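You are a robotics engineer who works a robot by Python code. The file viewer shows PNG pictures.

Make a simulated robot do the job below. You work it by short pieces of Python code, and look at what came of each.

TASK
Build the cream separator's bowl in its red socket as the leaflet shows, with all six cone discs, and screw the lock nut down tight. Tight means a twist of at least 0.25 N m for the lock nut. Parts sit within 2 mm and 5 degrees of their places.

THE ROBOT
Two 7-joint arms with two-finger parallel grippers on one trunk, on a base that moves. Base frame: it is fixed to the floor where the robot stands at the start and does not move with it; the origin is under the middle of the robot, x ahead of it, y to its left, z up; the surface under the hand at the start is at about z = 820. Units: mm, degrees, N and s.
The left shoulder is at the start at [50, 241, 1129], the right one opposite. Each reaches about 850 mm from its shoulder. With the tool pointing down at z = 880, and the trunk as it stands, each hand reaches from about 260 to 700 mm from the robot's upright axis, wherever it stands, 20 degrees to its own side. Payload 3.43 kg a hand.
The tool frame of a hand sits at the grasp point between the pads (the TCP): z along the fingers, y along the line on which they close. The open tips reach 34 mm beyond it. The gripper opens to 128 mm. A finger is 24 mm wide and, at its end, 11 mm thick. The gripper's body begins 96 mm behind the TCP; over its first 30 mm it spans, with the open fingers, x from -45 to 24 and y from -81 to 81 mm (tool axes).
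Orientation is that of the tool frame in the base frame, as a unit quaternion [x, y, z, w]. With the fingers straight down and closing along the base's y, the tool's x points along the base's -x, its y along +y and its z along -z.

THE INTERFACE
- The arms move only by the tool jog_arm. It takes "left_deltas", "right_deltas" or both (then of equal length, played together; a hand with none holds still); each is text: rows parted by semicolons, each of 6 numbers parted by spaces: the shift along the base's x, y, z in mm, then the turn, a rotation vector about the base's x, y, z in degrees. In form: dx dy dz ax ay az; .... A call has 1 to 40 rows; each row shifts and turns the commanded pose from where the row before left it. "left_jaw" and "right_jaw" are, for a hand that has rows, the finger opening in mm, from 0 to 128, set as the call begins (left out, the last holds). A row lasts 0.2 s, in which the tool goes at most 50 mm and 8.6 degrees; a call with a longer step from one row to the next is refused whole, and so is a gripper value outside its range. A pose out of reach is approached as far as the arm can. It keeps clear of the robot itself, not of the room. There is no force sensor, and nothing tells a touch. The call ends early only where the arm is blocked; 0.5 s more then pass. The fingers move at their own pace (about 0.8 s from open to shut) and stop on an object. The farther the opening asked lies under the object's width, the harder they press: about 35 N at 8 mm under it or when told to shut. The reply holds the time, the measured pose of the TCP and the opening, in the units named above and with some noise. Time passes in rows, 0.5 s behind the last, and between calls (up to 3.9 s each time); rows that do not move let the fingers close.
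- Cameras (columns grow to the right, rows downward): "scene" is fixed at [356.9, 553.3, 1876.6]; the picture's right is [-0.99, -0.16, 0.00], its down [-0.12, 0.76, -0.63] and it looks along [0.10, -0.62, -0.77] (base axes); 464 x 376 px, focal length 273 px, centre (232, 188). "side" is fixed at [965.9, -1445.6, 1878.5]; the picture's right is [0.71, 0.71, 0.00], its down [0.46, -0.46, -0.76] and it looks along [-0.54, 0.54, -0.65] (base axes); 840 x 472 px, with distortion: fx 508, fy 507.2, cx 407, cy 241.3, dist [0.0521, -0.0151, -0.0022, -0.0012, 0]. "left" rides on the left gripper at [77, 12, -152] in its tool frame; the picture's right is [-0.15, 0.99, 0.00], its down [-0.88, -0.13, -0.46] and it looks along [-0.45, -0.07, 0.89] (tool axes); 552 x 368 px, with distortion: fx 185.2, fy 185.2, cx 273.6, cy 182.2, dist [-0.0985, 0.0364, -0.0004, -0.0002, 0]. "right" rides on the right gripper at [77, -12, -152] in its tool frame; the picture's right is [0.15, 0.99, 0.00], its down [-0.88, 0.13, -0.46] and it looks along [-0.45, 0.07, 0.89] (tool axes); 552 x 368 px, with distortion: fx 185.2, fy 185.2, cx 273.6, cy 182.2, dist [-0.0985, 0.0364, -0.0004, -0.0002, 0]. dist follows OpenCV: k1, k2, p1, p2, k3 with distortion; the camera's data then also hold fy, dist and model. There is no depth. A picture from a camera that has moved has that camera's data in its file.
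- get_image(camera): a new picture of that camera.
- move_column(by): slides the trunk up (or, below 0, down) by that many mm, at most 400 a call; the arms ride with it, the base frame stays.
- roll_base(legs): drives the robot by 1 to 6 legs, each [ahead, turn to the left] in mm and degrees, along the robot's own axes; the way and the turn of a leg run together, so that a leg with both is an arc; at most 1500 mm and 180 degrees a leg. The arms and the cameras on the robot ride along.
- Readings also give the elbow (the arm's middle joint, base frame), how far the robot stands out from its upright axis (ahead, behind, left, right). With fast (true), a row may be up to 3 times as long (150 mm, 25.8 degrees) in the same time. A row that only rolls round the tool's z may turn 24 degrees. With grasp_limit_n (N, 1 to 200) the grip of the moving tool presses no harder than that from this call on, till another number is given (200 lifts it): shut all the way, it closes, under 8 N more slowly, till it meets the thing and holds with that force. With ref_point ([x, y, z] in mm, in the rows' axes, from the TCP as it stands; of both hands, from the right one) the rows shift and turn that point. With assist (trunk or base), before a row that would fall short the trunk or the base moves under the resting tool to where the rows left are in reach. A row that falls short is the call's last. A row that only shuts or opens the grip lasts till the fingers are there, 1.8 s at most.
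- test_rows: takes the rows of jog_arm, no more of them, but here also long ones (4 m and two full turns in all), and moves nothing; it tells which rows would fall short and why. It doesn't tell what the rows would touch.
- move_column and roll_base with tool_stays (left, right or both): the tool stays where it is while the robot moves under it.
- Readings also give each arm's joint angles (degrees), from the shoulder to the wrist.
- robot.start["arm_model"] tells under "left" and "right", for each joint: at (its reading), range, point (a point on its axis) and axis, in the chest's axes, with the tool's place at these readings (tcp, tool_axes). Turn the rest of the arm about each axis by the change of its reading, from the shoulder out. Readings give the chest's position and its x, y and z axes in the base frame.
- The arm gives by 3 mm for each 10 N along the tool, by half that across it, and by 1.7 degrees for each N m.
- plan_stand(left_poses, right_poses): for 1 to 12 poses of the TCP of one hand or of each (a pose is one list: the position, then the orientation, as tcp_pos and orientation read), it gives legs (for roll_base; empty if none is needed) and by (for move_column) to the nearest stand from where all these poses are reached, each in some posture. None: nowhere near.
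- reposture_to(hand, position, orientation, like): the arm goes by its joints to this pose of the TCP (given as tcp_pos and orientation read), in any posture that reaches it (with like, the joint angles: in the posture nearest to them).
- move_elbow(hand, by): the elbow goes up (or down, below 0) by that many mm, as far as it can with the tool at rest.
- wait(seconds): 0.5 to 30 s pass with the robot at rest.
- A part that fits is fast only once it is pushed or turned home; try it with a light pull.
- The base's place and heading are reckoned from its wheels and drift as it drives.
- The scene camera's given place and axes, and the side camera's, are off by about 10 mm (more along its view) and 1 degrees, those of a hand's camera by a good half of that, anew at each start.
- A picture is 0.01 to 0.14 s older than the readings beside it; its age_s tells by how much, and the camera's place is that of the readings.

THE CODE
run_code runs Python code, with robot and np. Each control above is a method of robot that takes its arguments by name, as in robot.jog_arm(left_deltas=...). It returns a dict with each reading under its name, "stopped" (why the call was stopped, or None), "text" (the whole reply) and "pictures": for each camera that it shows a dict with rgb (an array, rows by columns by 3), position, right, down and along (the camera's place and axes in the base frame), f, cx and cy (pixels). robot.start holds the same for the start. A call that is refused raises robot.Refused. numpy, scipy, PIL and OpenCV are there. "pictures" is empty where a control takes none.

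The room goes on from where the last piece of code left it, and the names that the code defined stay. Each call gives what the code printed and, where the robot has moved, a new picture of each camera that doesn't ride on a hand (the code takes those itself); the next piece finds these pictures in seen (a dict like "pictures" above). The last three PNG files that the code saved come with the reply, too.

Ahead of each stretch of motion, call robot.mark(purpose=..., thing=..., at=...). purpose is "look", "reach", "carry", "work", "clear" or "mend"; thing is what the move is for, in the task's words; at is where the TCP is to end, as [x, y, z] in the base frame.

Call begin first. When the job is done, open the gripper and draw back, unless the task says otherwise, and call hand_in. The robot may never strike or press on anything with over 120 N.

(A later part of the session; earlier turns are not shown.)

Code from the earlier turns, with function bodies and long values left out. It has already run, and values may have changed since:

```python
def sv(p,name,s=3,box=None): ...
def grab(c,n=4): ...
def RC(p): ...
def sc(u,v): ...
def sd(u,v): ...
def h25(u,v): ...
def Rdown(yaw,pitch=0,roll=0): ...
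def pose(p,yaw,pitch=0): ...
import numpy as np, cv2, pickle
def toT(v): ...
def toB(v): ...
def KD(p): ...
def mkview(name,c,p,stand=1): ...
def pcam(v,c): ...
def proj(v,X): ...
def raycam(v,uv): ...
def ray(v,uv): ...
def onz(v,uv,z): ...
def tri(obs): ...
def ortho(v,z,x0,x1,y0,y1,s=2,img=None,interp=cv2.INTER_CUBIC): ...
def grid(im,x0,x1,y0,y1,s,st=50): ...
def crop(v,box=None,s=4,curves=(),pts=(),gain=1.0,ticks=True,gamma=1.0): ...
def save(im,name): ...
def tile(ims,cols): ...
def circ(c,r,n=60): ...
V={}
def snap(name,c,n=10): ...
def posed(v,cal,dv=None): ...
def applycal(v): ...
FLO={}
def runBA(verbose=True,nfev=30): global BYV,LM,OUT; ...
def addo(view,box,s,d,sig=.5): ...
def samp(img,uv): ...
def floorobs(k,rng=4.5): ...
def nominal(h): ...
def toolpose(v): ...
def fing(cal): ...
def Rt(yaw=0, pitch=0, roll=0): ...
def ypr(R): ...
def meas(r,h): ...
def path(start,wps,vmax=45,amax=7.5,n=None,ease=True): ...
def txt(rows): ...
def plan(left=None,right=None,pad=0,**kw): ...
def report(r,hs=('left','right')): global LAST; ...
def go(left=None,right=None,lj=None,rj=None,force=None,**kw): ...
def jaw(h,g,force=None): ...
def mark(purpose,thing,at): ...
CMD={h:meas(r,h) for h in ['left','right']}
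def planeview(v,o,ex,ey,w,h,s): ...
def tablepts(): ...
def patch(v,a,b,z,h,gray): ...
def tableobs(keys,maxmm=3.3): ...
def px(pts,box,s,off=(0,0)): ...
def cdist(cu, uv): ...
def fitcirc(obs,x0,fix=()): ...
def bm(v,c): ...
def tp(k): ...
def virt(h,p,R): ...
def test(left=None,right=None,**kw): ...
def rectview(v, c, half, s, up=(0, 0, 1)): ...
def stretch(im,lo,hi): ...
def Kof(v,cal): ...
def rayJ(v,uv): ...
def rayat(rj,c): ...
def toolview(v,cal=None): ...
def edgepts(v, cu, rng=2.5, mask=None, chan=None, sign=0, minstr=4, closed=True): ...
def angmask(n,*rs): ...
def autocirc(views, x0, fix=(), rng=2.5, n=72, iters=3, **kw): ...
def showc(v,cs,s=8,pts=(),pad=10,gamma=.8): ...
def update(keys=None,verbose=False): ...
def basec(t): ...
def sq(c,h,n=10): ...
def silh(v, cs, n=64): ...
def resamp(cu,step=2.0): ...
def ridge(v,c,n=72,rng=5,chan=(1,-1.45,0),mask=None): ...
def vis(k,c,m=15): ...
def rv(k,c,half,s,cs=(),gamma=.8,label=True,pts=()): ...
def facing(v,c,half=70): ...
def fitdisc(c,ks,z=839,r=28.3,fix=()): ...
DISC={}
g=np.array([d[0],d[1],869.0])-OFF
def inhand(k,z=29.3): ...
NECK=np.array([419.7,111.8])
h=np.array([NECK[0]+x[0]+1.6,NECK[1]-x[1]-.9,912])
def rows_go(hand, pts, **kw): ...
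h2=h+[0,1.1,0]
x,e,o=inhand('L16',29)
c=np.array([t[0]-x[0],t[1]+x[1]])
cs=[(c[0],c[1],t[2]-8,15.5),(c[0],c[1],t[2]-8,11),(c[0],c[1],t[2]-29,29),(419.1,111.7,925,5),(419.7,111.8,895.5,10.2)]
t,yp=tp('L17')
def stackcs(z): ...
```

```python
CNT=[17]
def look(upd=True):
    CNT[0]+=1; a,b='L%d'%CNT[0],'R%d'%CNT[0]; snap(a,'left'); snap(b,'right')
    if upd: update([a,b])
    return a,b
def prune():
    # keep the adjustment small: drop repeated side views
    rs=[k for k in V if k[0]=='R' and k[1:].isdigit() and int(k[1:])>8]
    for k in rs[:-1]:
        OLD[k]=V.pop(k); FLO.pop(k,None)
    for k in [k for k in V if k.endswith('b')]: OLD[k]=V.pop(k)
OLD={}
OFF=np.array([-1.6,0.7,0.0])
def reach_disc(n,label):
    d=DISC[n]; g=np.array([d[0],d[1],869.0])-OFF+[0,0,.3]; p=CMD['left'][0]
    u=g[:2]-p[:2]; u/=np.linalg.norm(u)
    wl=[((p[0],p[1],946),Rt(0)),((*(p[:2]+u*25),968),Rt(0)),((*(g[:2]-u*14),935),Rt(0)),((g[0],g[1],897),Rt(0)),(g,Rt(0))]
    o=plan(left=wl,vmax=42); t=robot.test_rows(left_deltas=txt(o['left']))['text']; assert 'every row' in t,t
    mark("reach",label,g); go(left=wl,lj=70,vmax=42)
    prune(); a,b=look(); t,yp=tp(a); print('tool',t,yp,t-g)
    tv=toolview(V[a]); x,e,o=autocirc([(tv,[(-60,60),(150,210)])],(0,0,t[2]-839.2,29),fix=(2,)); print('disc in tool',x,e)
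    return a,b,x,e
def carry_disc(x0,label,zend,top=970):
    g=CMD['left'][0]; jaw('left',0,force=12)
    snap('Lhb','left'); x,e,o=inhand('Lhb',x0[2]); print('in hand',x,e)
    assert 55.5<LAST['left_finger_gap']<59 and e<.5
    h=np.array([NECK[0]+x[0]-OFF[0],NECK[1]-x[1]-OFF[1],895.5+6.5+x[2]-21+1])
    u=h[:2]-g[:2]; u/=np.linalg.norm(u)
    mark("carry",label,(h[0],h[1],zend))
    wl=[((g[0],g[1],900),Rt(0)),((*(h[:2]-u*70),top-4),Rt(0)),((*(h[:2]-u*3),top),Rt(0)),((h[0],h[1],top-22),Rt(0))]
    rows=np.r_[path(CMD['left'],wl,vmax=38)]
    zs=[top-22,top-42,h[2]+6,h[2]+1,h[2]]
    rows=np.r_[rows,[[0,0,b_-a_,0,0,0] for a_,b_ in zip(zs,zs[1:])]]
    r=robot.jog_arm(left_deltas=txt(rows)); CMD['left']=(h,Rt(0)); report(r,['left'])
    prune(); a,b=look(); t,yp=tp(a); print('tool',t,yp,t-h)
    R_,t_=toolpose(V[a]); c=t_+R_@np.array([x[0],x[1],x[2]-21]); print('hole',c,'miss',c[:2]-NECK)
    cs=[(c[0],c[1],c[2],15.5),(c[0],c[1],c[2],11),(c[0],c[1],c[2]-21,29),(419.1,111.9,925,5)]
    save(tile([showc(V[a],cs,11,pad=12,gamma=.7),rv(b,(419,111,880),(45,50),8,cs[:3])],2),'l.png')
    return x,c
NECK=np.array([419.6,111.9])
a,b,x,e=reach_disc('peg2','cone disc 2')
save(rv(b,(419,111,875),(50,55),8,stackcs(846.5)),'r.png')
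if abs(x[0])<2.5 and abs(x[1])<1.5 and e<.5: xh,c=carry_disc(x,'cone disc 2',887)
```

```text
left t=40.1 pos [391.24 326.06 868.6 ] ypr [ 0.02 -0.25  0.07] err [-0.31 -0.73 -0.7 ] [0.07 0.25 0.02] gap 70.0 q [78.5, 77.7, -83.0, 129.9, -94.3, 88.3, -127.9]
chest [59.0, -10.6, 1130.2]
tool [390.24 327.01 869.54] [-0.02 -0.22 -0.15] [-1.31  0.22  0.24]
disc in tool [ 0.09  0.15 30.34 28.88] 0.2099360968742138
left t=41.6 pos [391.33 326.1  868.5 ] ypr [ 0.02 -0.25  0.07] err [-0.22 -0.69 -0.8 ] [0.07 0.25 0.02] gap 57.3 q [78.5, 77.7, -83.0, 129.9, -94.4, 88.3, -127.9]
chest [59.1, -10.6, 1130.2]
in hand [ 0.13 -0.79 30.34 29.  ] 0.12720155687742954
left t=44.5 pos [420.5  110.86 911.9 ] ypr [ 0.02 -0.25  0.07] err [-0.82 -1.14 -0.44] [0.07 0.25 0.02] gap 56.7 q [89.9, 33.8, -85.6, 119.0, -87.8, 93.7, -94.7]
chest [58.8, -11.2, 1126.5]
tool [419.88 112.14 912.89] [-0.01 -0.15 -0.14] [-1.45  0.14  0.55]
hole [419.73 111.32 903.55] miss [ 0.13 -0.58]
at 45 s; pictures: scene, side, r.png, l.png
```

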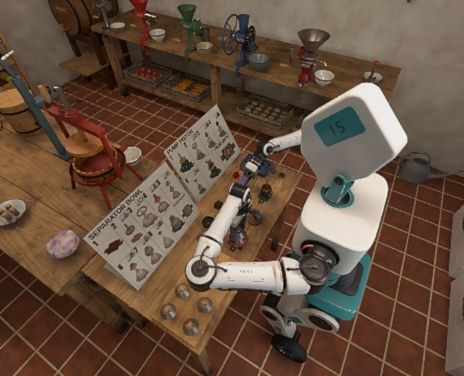

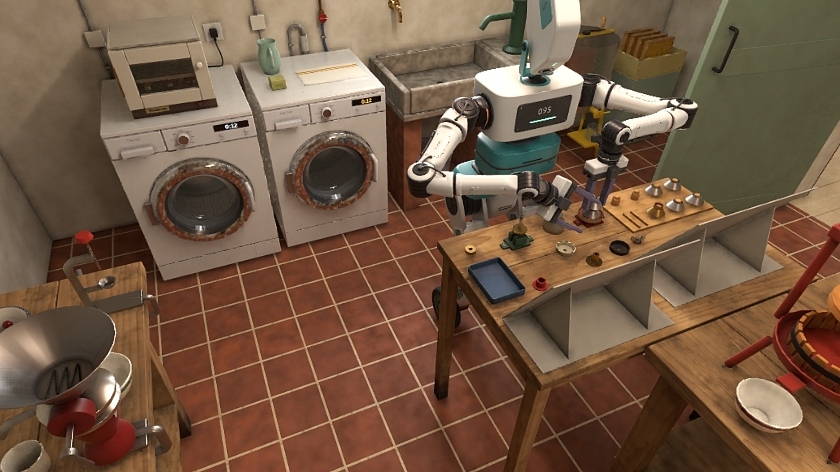

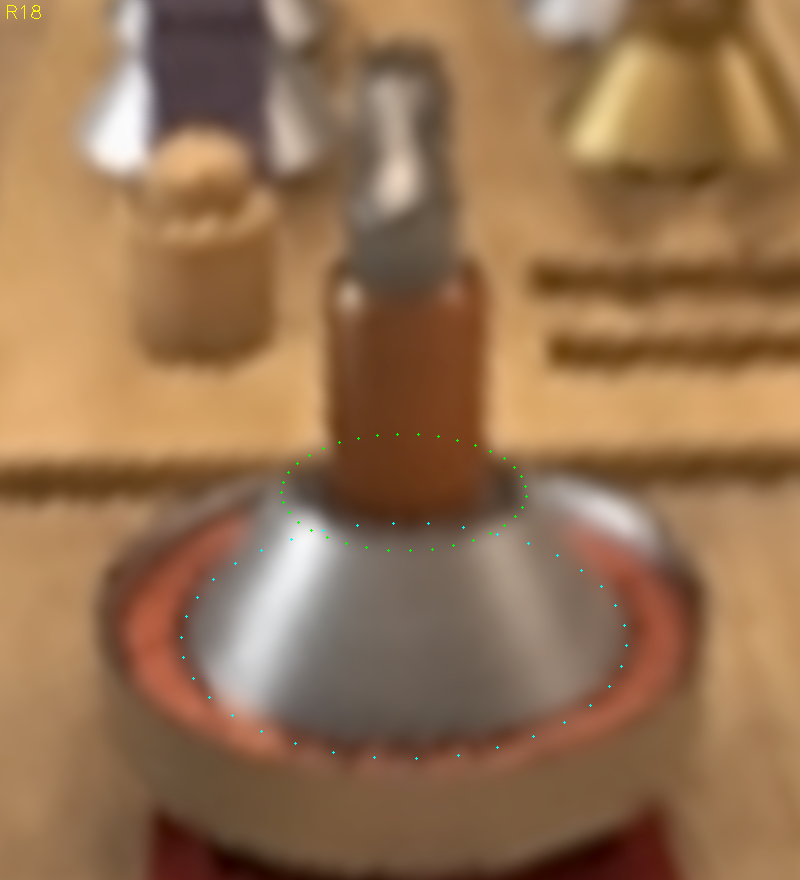

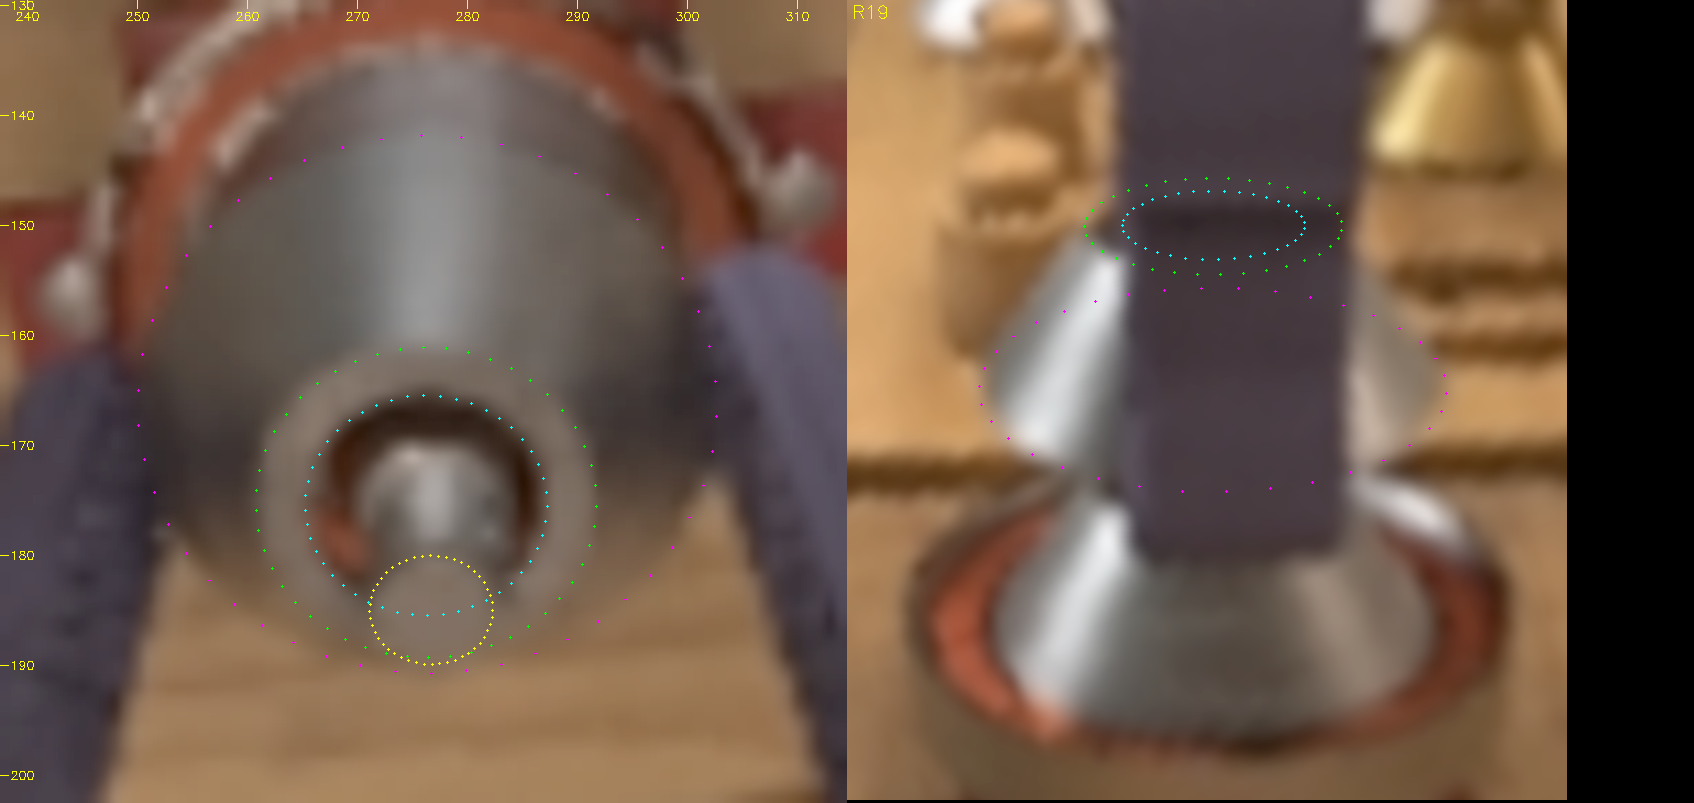

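```python
def place_disc(c,label,zend,zrim):
    h=CMD['left'][0].copy(); m=NECK-c[:2]; h[:2]+=0.7*m
    n=max(3,int(np.ceil((h[2]-zend)/7)))
    rows_go('left',[(h[0],h[1],z) for z in np.r_[h[2]-2,np.linspace(h[2]-2,zend,n)[1:]]])
    snap('Lib','left'); snap('Rib','right')
    mark("clear",label,(h[0],h[1],946)); jaw('left',70)
    snap('Ljb','left'); snap('Rjb','right')
    save(tile([showc(V['Lib'],stackcs(zrim),8,pad=16,gamma=.7),showc(V['Ljb'],stackcs(zrim),8,pad=16,gamma=.7)],2),'o1.png')
place_disc(c,'cone disc 2',886.5,850)
```

```text
left t=45.8 pos [421.06 112.47 886.5 ] ypr [ 0.02 -0.25  0.07] err [-0.17  0.07  0.  ] [0.07 0.25 0.02] gap 56.7 q [87.1, 34.1, -87.7, 119.3, -91.6, 91.6, -94.9]
chest [58.8, -11.2, 1126.5]
left t=46.3 pos [421.16 112.5  886.5 ] ypr [ 0.02 -0.25  0.07] err [-0.08  0.1   0.  ] [0.07 0.25 0.02] gap 69.9 q [87.1, 34.1, -87.7, 119.3, -91.6, 91.6, -94.9]
chest [58.8, -11.2, 1126.5]
at 46 s; pictures: scene, side, o1.png
```

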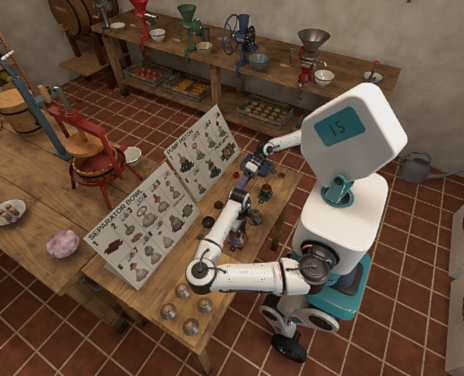

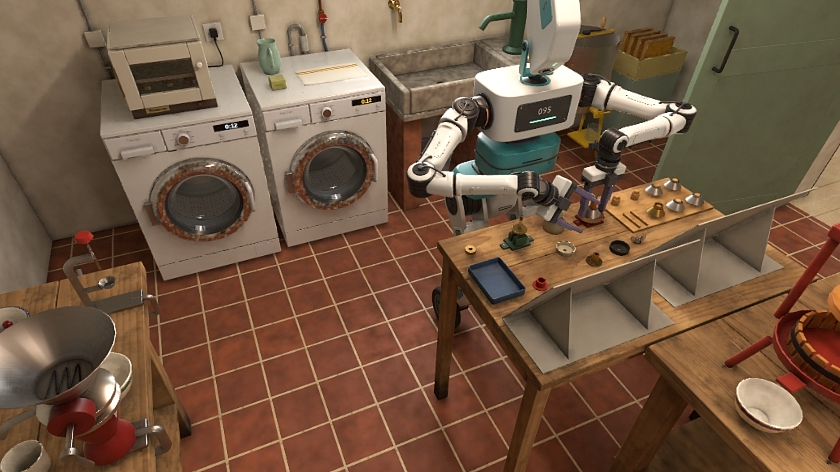

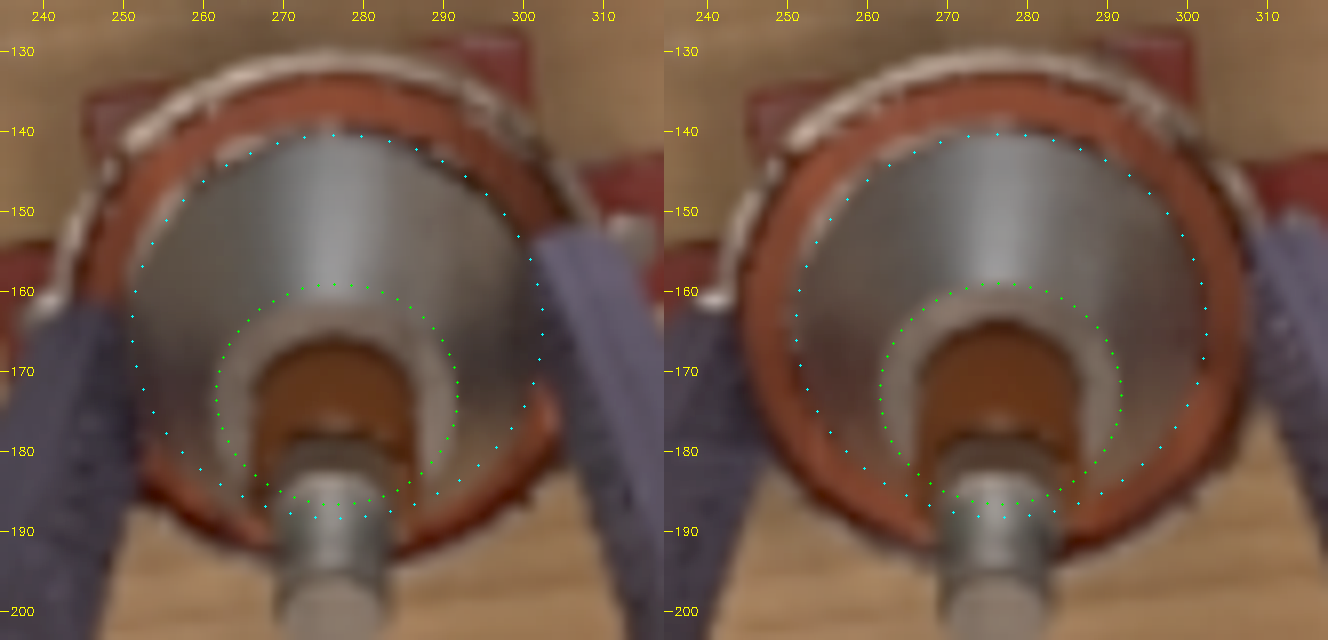

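```python
OFF=np.array([-1.5,0.45,0.0])
a,b,x,e=reach_disc('peg3','cone disc 3')
save(rv(b,(419,111,875),(50,55),8,stackcs(849.5)),'r.png'); SIDE={2:V[b]}
if abs(x[0])<2.5 and abs(x[1])<1.5 and e<.5: xh,c=carry_disc(x,'cone disc 3',887)
```

```text
left t=49.2 pos [391.61 410.19 869.1 ] ypr [-0.09 -0.2  -0.15] err [-0.01 -1.41 -0.2 ] [-0.15  0.2  -0.09] gap 69.9 q [77.7, 89.1, -82.4, 123.0, -92.4, 86.3, -146.2]
chest [58.4, -10.5, 1127.1]
tool [390.45 411.61 869.26] [-0.07 -0.22 -0.18] [-1.17  0.02 -0.04]
disc in tool [ 0.2   0.47 30.06 28.81] 0.5231988148301879
at 49 s; pictures: scene, side, r.png
```

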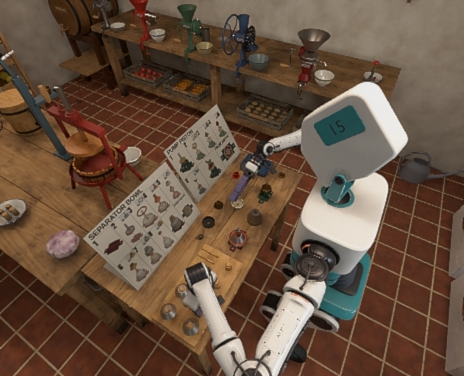

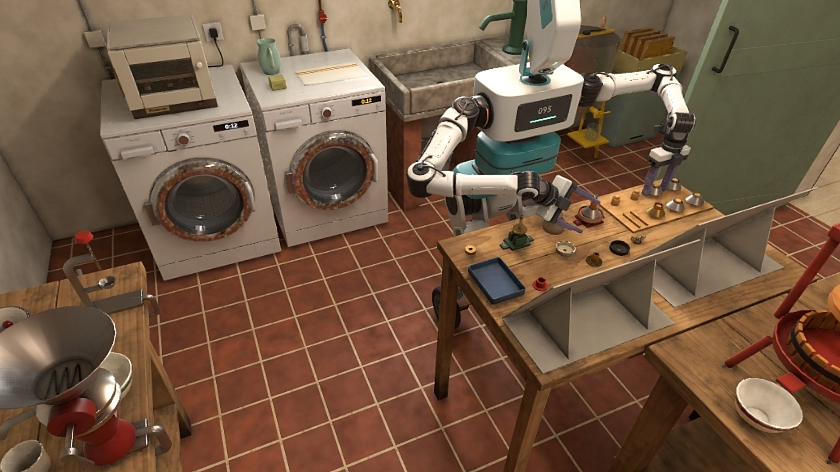

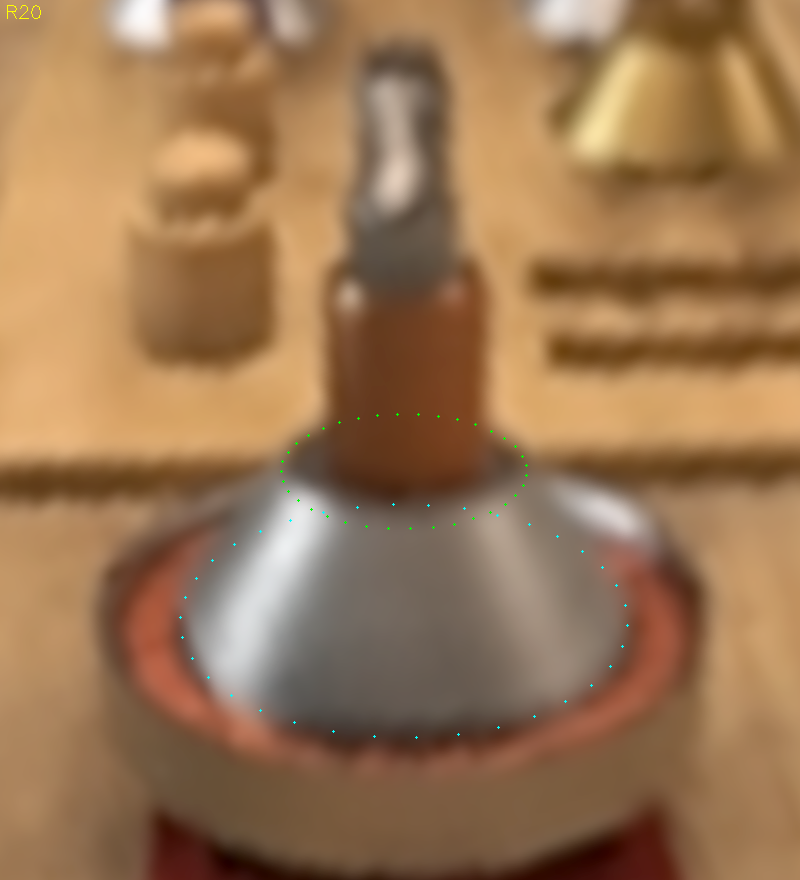

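```python
tv=toolview(V[a]); save(showc(tv,[x,(x[0],x[1],x[2]-21,15.5)],9,pad=22),'l.png')
def stackfit(v,z0):
    # top ring: near edge against the cone, and the cone's flanks
    best=[]
    w=rectview(v,(419.6,111.9,z0+21),(40,30),6); return w
ims=[rv(OLD.get(k,V.get(k)),(419.6,111.9,868),(36,32),9) for k in ['R18','R20']]
save(tile(ims,2),'r.png')
```

```text
at 49 s; pictures: l.png, r.png
```

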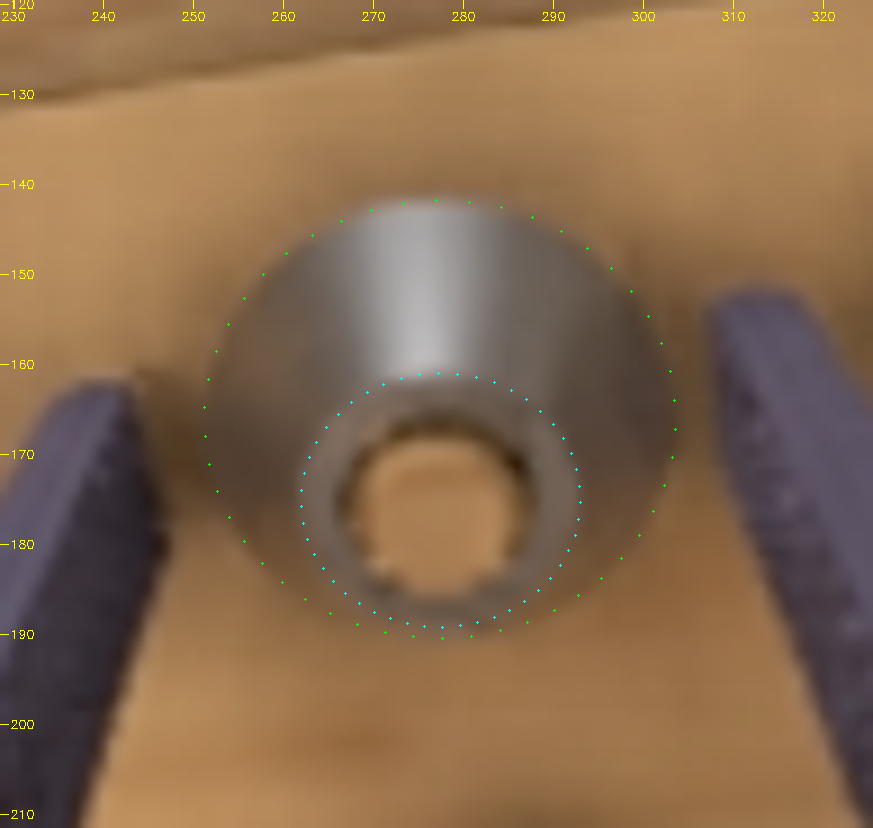

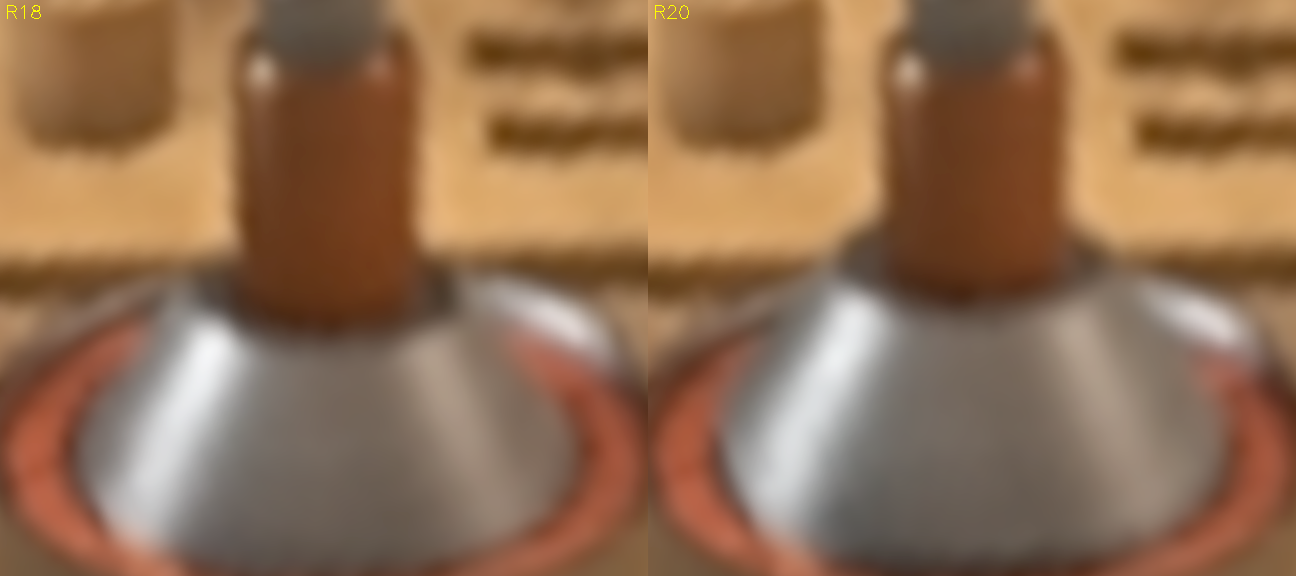

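```python
def carry_disc(x0,label,zend,top=970,hole=21):
    g=CMD['left'][0]; jaw('left',0,force=12)
    snap('Lhb','left'); x,e,o=inhand('Lhb',x0[2]); print('in hand',x,e)
    assert 55.5<LAST['left_finger_gap']<59 and e<.8 and abs(x[1]+.75)<.6
    h=np.array([NECK[0]+x[0]-OFF[0],NECK[1]-x[1]-OFF[1],895.5+6.5+x[2]-21+1])
    u=h[:2]-g[:2]; u/=np.linalg.norm(u)
    mark("carry",label,(h[0],h[1],zend))
    wl=[((g[0],g[1],900),CMD['left'][1]),((*(h[:2]-u*70),top-4),Rt(0)),((*(h[:2]-u*3),top),Rt(0)),((h[0],h[1],top-22),Rt(0))]
    rows=np.r_[path(CMD['left'],wl,vmax=40)]
    zs=[top-22,top-42,h[2]+6,h[2]+1,h[2]]
    rows=np.r_[rows,[[0,0,b_-a_,0,0,0] for a_,b_ in zip(zs,zs[1:])]]
    r=robot.jog_arm(left_deltas=txt(rows)); CMD['left']=(h,Rt(0)); report(r,['left'])
    prune(); a,b=look(); t,yp=tp(a); print('tool',t,yp,t-h)
    R_,t_=toolpose(V[a]); c=t_+R_@np.array([x[0],x[1],x[2]-21]); print('hole',c,'miss',c[:2]-NECK)
    cs=[(c[0],c[1],c[2],15.5),(c[0],c[1],c[2],11),(c[0],c[1],c[2]-21,29),(419.1,111.9,925,5)]
    save(tile([showc(V[a],cs,10,pad=12,gamma=.7),rv(b,(419,111,880),(45,50),7,cs[:3])],2),'l.png')
    return x,c
xh,c=carry_disc(x,'cone disc 3',886.5)
```

```text
left t=50.6 pos [391.61 410.19 869.2 ] ypr [-0.09 -0.2  -0.15] err [-0.01 -1.41 -0.1 ] [-0.15  0.2  -0.09] gap 57.1 q [77.7, 89.1, -82.4, 123.0, -92.5, 86.3, -146.2]
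chest [58.4, -10.5, 1127.0]
in hand [-0.05 -0.79 30.06 29.  ] 0.136245469004759
left t=54.0 pos [421.1  112.37 911.9 ] ypr [-0.09 -0.2  -0.15] err [ 0.04  0.13 -0.16] [-0.15  0.2  -0.09] gap 57.1 q [89.3, 34.0, -85.7, 119.1, -88.4, 93.5, -95.0]
chest [57.8, -10.9, 1129.9]
tool [419.94 113.09 912.59] [-0.07 -0.18 -0.17] [-1.12  0.85  0.53]
hole [419.95 112.27 903.53] miss [0.35 0.37]
at 54 s; pictures: scene, side, l.png
```

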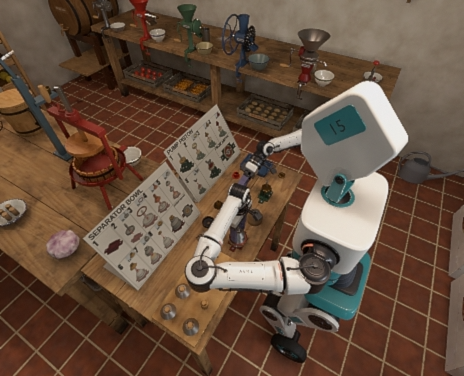

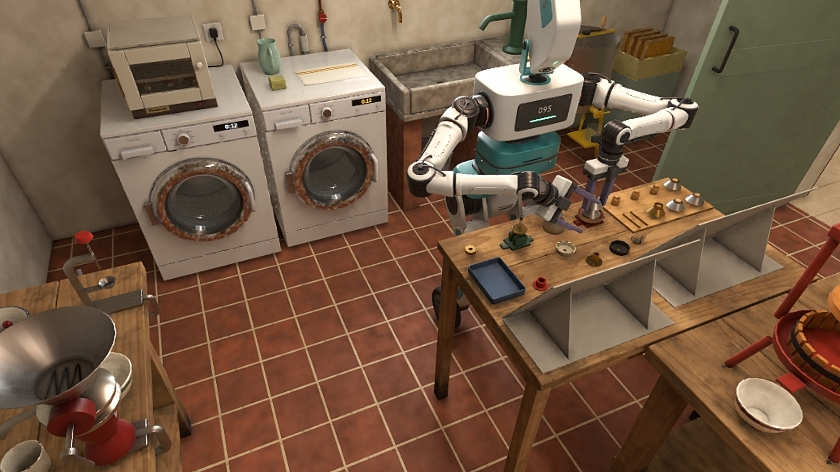

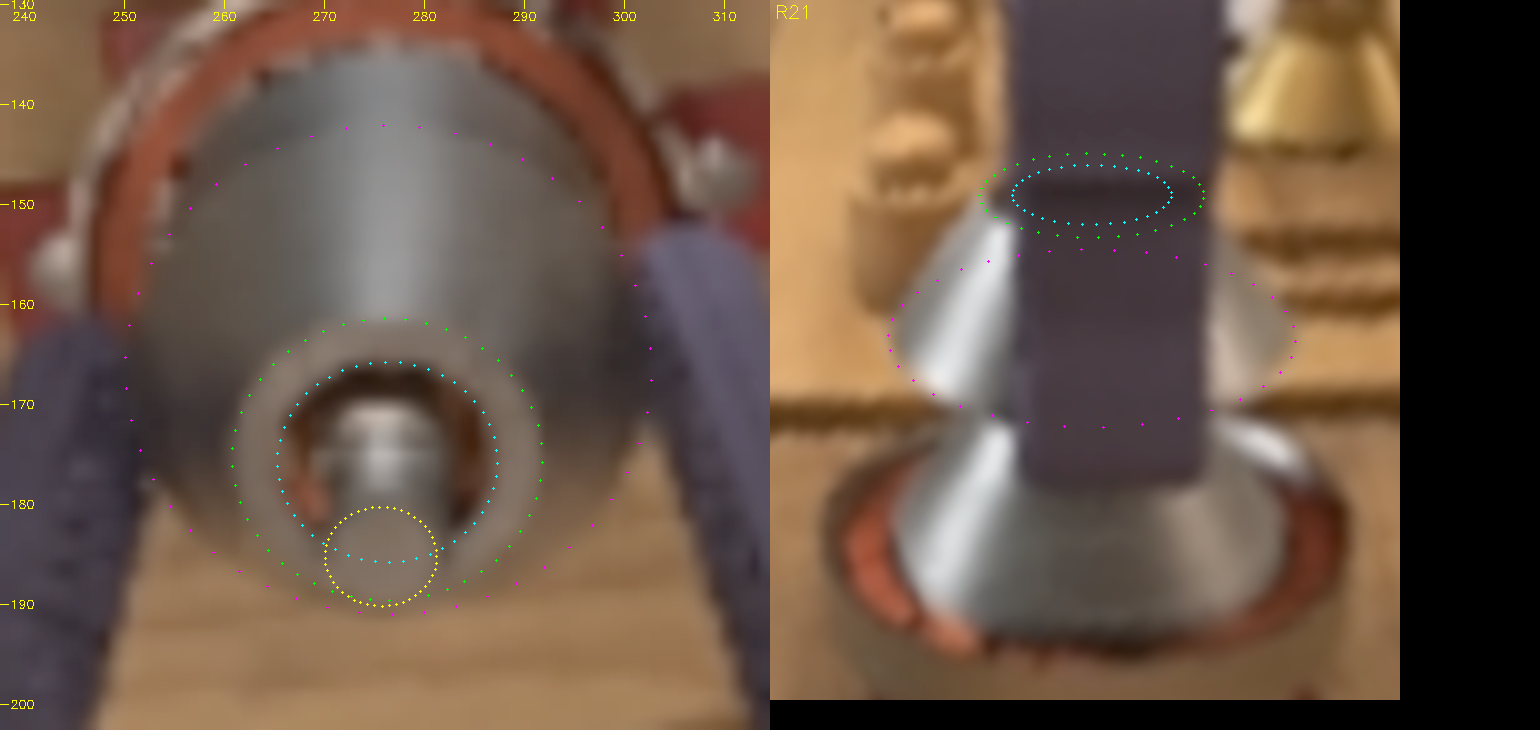

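```python
place_disc(c,'cone disc 3',886.5,854.2)
```

```text
left t=55.1 pos [421.05 111.39 885.4 ] ypr [-0.09 -0.2  -0.15] err [ 0.24 -0.59 -1.1 ] [-0.15  0.2  -0.09] gap 57.1 q [86.6, 34.0, -87.8, 119.3, -92.1, 91.5, -94.9]
chest [57.8, -10.9, 1129.9]
left t=55.9 pos [421.05 111.39 885.3 ] ypr [-0.09 -0.2  -0.15] err [ 0.24 -0.59 -1.2 ] [-0.15  0.2  -0.09] gap 70.1 q [86.6, 34.0, -87.8, 119.3, -92.1, 91.5, -94.9]
chest [57.8, -10.9, 1129.9]
at 56 s; pictures: scene, side, o1.png
```

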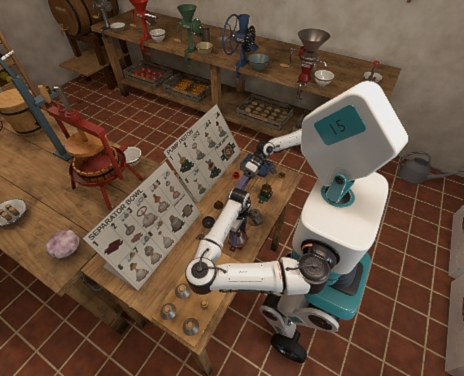

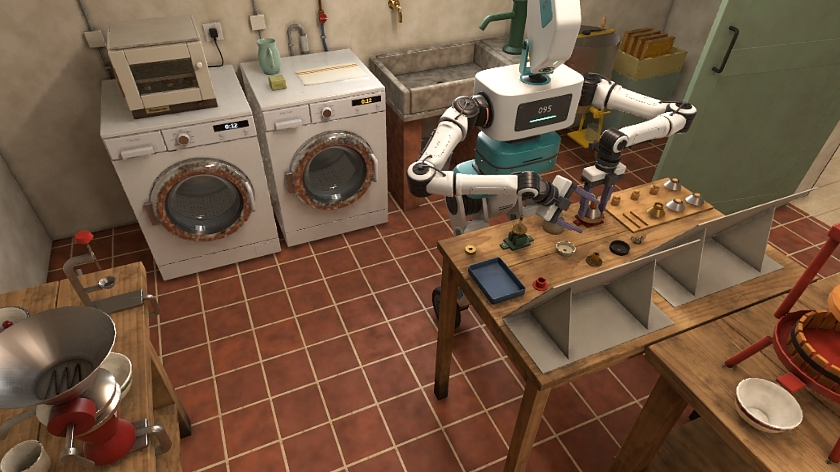

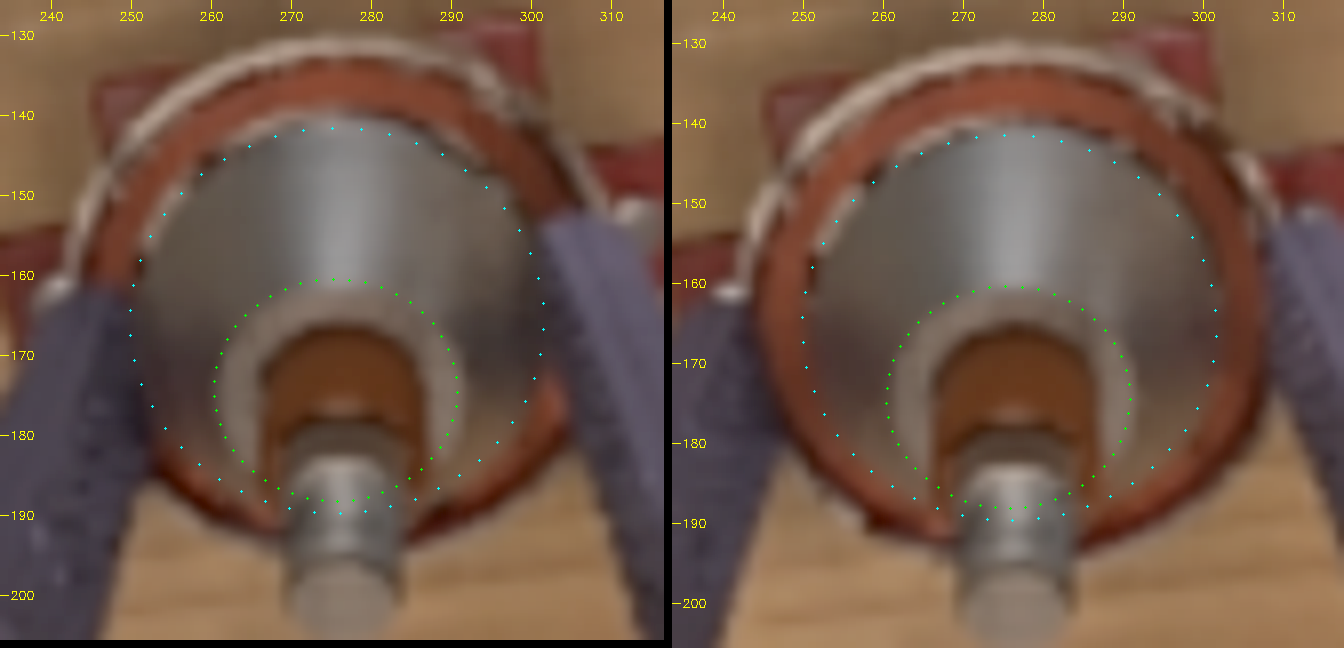

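```python
OFF=np.array([-1.3,0.5,0.0])
a,b,x,e=reach_disc('peg4','cone disc 4')
SIDE[3]=V[b]; save(tile([rv(SIDE[2],(419.6,111.9,868),(42,36),8,stackcs(850.4)),rv(b,(419.6,111.9,868),(42,36),8,stackcs(854.2))],2),'r.png')
if abs(x[0])<2.5 and abs(x[1])<1.8 and e<.8: xh,c=carry_disc(x,'cone disc 4',890)
```

```text
left t=59.2 pos [390.27 497.4  869.4 ] ypr [-0.09 -0.32 -0.18] err [-1.05  0.91  0.1 ] [-0.18  0.32 -0.09] gap 70.1 q [77.9, 95.4, -82.7, 111.7, -90.4, 85.4, -163.7]
chest [59.0, -10.9, 1127.4]
tool [389.89 497.85 869.48] [-0.08 -0.26 -0.17] [-1.43  1.36  0.18]
disc in tool [-0.95 -0.84 30.28 29.  ] 0.1945359403349599
left t=60.5 pos [390.21 497.27 869.5 ] ypr [-0.09 -0.2  -0.15] err [-1.11  0.78  0.2 ] [-0.15  0.2  -0.09] gap 57.2 q [77.9, 95.4, -82.7, 111.7, -90.5, 85.4, -163.7]
chest [59.0, -10.9, 1127.4]
in hand [-1.   -0.83 30.28 29.  ] 0.14944334110501706
left t=64.3 pos [420.33 110.47 911.6 ] ypr [-0.09 -0.23 -0.04] err [ 0.43 -1.76 -0.68] [-0.04  0.23 -0.09] gap 57.0 q [90.3, 33.9, -86.0, 119.4, -87.7, 93.4, -94.5]
chest [59.0, -10.9, 1127.9]
tool [418.28 112.69 912.33] [-0.06 -0.06 -0.04] [-1.62  0.45  0.05]
hole [419.26 111.85 903.05] miss [-0.34 -0.05]
at 64 s; pictures: scene, side, r.png, l.png
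```

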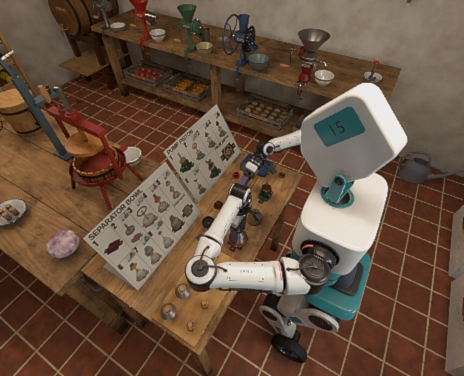

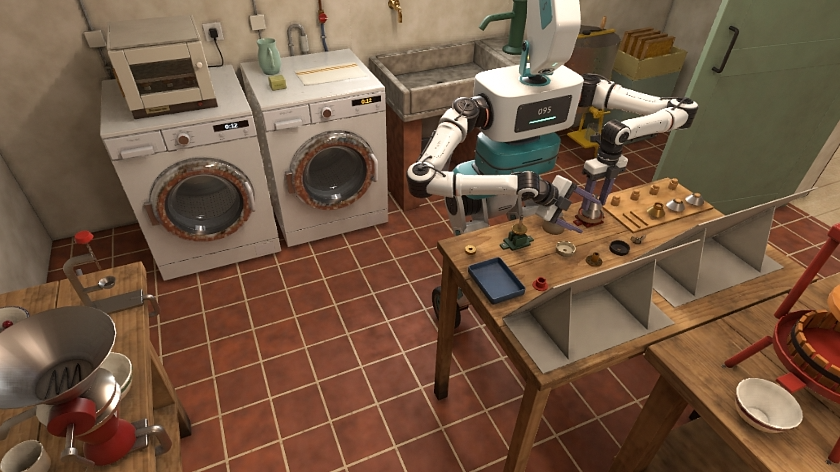

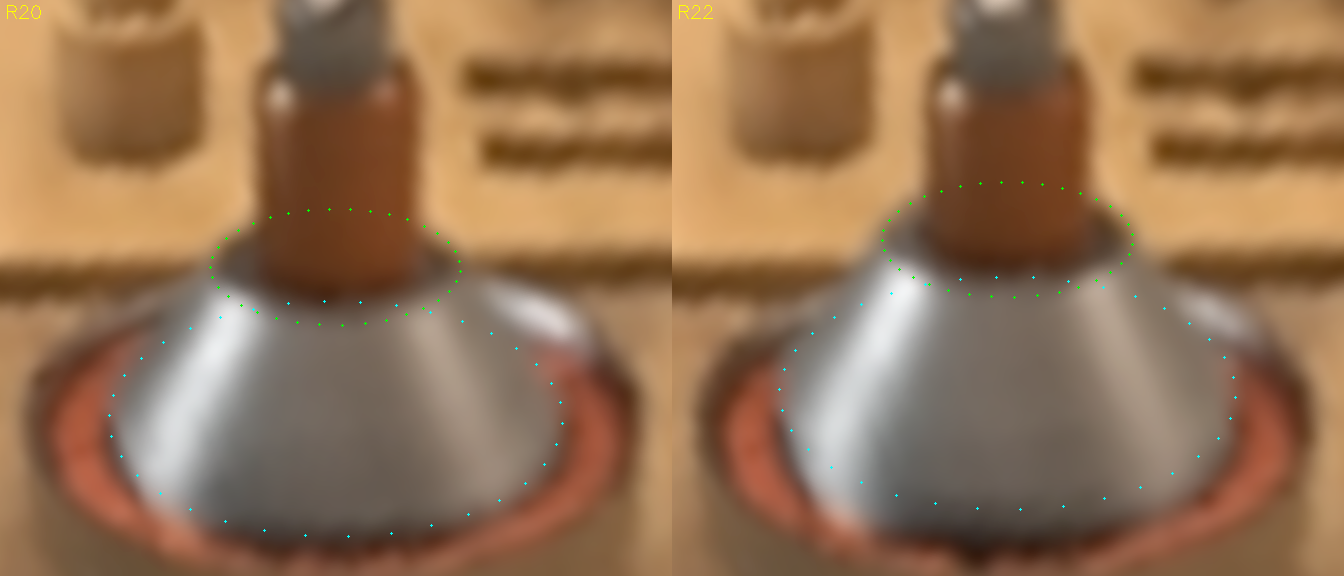

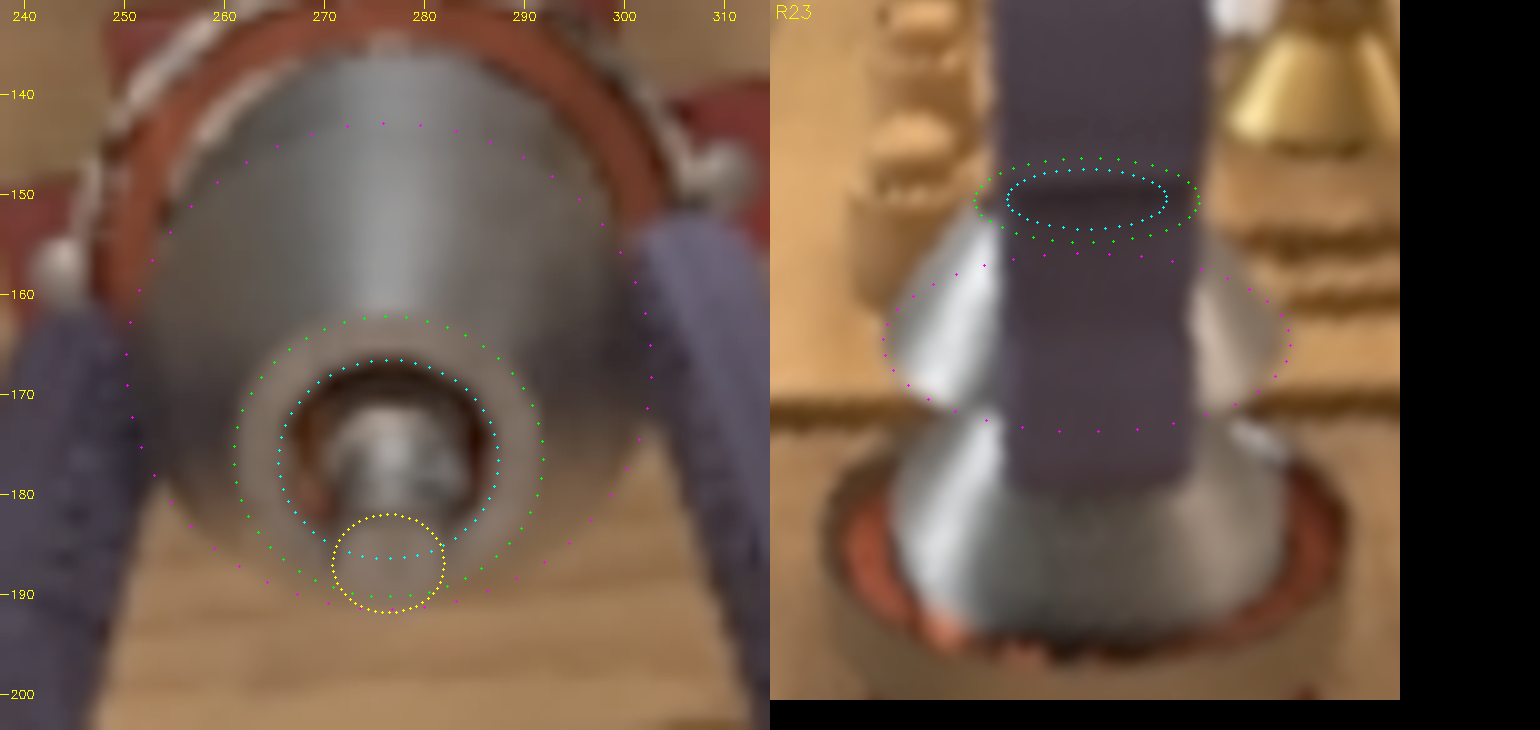

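```python
place_disc(c,'cone disc 4',890.2,858)
```

```text
left t=65.5 pos [420.46 111.81 890.8 ] ypr [-0.09 -0.11 -0.02] err [ 0.32 -0.47  0.6 ] [-0.02  0.11 -0.09] gap 57.0 q [88.0, 34.0, -87.8, 119.4, -90.8, 91.7, -94.7]
chest [58.9, -10.9, 1127.9]
left t=66.1 pos [420.52 111.93 890.7 ] ypr [ 0.02 -0.2  -0.15] err [ 0.38 -0.34  0.5 ] [-0.15  0.2   0.02] gap 70.0 q [88.0, 34.1, -87.8, 119.4, -90.8, 91.7, -94.7]
chest [59.0, -10.9, 1127.9]
at 66 s; pictures: scene, side, o1.png
```

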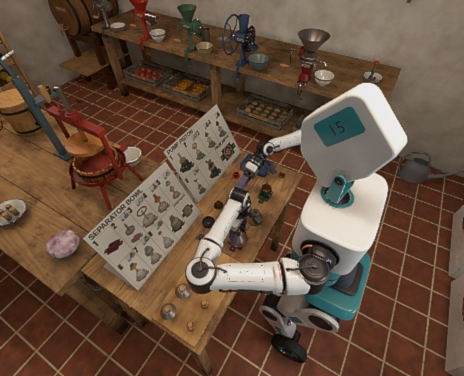

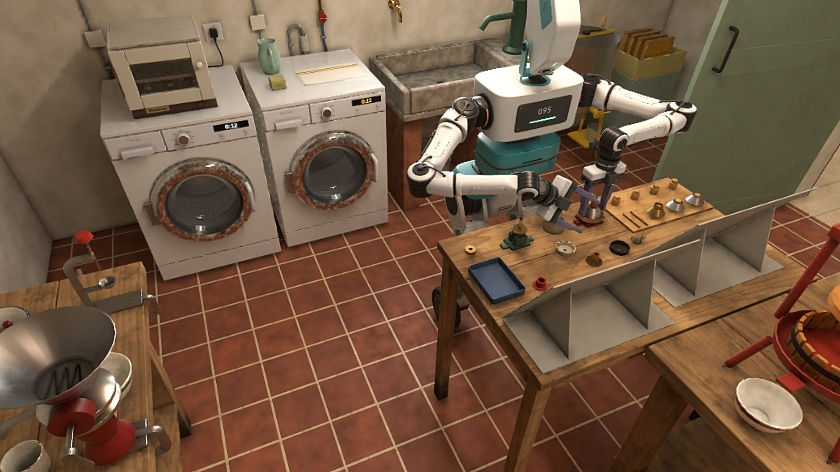

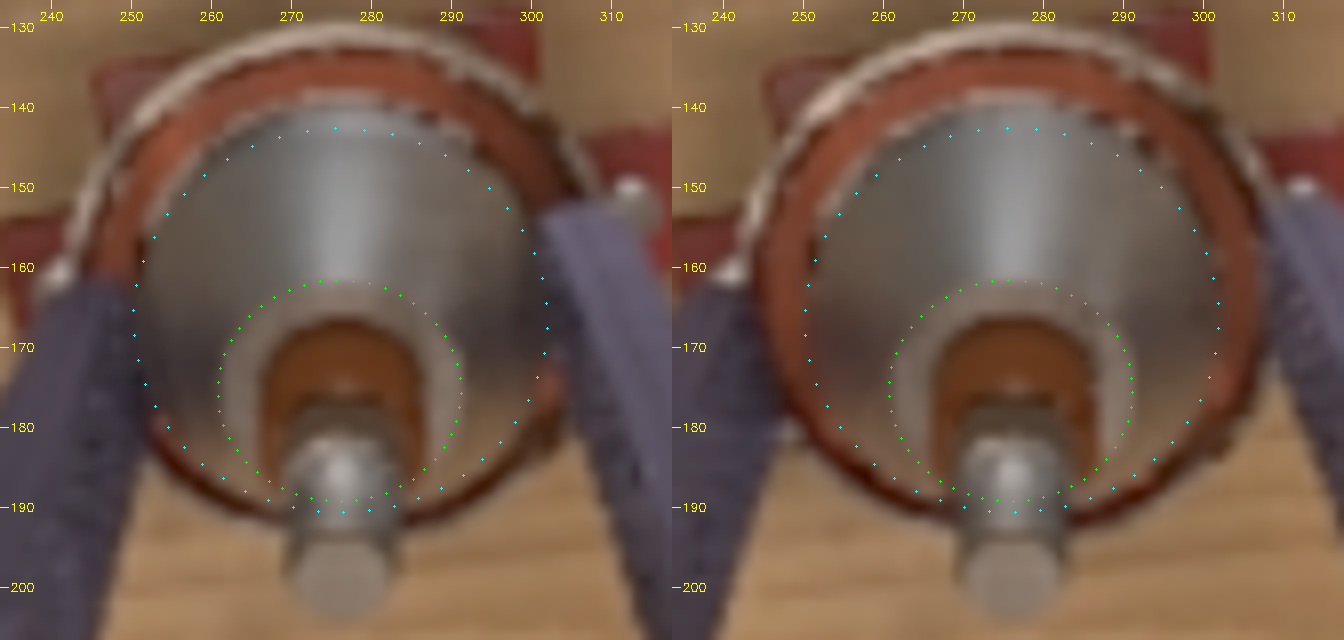

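```python
import inspect
def carry_disc(x0,label,zend,top=970,lift=912):
    g=CMD['left'][0]; Rg=CMD['left'][1]; jaw('left',0,force=12)
    snap('Lhb','left'); x,e,o=inhand('Lhb',x0[2]); print('in hand',x,e)
    assert 55.5<LAST['left_finger_gap']<59 and e<.8 and abs(x[1]+.75)<.6
    h=np.array([NECK[0]+x[0]-OFF[0],NECK[1]-x[1]-OFF[1],895.5+6.5+x[2]-21+1])
    u=h[:2]-g[:2]; u/=np.linalg.norm(u)
    mark("carry",label,(h[0],h[1],zend))
    wl=[((g[0],g[1],lift),Rg),((*(h[:2]-u*70),top-4),Rt(0)),((*(h[:2]-u*3),top),Rt(0)),((h[0],h[1],top-22),Rt(0))]
    rows=np.r_[path(CMD['left'],wl,vmax=40)]
    zs=[top-22,top-42,h[2]+6,h[2]+1,h[2]]
    rows=np.r_[rows,[[0,0,b_-a_,0,0,0] for a_,b_ in zip(zs,zs[1:])]]
    r=robot.jog_arm(left_deltas=txt(rows)); CMD['left']=(h,Rt(0)); report(r,['left'])
    prune(); a,b=look(); t,yp=tp(a); print('tool',t,yp,t-h)
    R_,t_=toolpose(V[a]); c=t_+R_@np.array([x[0],x[1],x[2]-21]); print('hole',c,'miss',c[:2]-NECK)
    cs=[(c[0],c[1],c[2],15.5),(c[0],c[1],c[2],11),(c[0],c[1],c[2]-21,29),(419.1,111.9,925,5)]
    save(tile([showc(V[a],cs,10,pad=12,gamma=.7),rv(b,(419,111,880),(45,50),7,cs[:3])],2),'l.png')
    return x,c
def reach_disc(n,label,yaw=0):
    d=DISC[n]; g=np.array([d[0],d[1],869.0])-OFF+[0,0,.3]; p=CMD['left'][0]
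    u=g[:2]-p[:2]; u/=np.linalg.norm(u)
    wl=[((p[0],p[1],946),Rt(0)),((*(p[:2]+u*25),968),Rt(0)),((*(g[:2]-u*14),935),Rt(yaw)),((g[0],g[1],897),Rt(yaw)),(g,Rt(yaw))]
    o=plan(left=wl,vmax=42); t=robot.test_rows(left_deltas=txt(o['left']))['text']; assert 'every row' in t,t
    mark("reach",label,g); go(left=wl,lj=70,vmax=42)
    prune(); a,b=look(); t,yp=tp(a); print('tool',t,yp,t-g)
    tv=toolview(V[a]); x,e,o=autocirc([(tv,[(-60,60),(150,210)])],(0,0,t[2]-839.2,29),fix=(2,)); print('disc in tool',x,e)
    return a,b,x,e
OFF=np.array([-1.45,0.5,0.0])
a,b,x,e=reach_disc('peg5','cone disc 5')
SIDE[4]=V[b]; SIDE[1]=OLD['R18']
def topz(v):
    # height at which the neck meets the top of the stack, on the side that faces the camera
    zs=np.arange(855,900,.1); u=v['t'][:2]-NECK; u/=np.linalg.norm(u); n=np.array([-u[1],u[0]])
    pr=np.mean([samp(v['rgb'].astype(float),proj(v,np.c_[np.tile(NECK+u*10.2+n*s_,(len(zs),1)),zs])) for s_ in (-3,-1.5,0,1.5,3)],0)
    q=pr[:,2]; lo,hi=np.median(q[zs>892]),np.median(q[zs<860]); i=np.where(q[zs<892]>(lo+hi)/2)[0].max(); return zs[i]
print([round(topz(SIDE[i]),1) for i in sorted(SIDE)])
save(tile([rv(SIDE[3],(419.6,111.9,868),(42,36),8,stackcs(854.2)),rv(b,(419.6,111.9,868),(42,36),8,stackcs(858))],2),'r.png')
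if abs(x[0])<2.5 and abs(x[1])<1.8 and e<.8: xh,c=carry_disc(x,'cone disc 5',894)
```

```text
left t=69.1 pos [491.57 411.81 869.  ] ypr [-0.09 -0.07 -0.25] err [-0.04  0.06 -0.3 ] [-0.25  0.07 -0.09] gap 70.0 q [83.1, 72.2, -85.9, 101.8, -92.4, 88.1, -150.6]
chest [58.2, -10.7, 1127.5]
tool [490.24 412.79 869.07] [-0.09 -0.06 -0.09] [-1.37  1.03 -0.23]
disc in tool [ 0.09 -0.46 29.87 29.04] 0.17327287762452448
[np.float64(866.6), np.float64(870.1), np.float64(874.3), np.float64(878.4)]
left t=70.4 pos [491.43 412.19 868.8 ] ypr [-0.09 -0.07 -0.25] err [-0.19  0.43 -0.5 ] [-0.25  0.07 -0.09] gap 57.2 q [83.0, 72.4, -85.8, 101.8, -92.4, 88.1, -150.7]
chest [58.2, -10.6, 1127.7]
in hand [-0.48 -0.89 29.87 29.  ] 0.2545272924062731
left t=73.6 pos [420.17 112.01 911.9 ] ypr [ 0.02 -0.09 -0.13] err [-0.4  -0.28  0.03] [-0.13  0.09  0.02] gap 56.9 q [89.3, 33.9, -85.3, 119.3, -88.3, 94.0, -94.7]
chest [58.8, -10.6, 1127.0]
tool [419.41 112.83 911.94] [-0.05 -0.08 -0.09] [-1.15  0.54  0.06]
hole [419.88 111.93 903.06] miss [0.28 0.03]
at 74 s; pictures: scene, side, r.png, l.png
```

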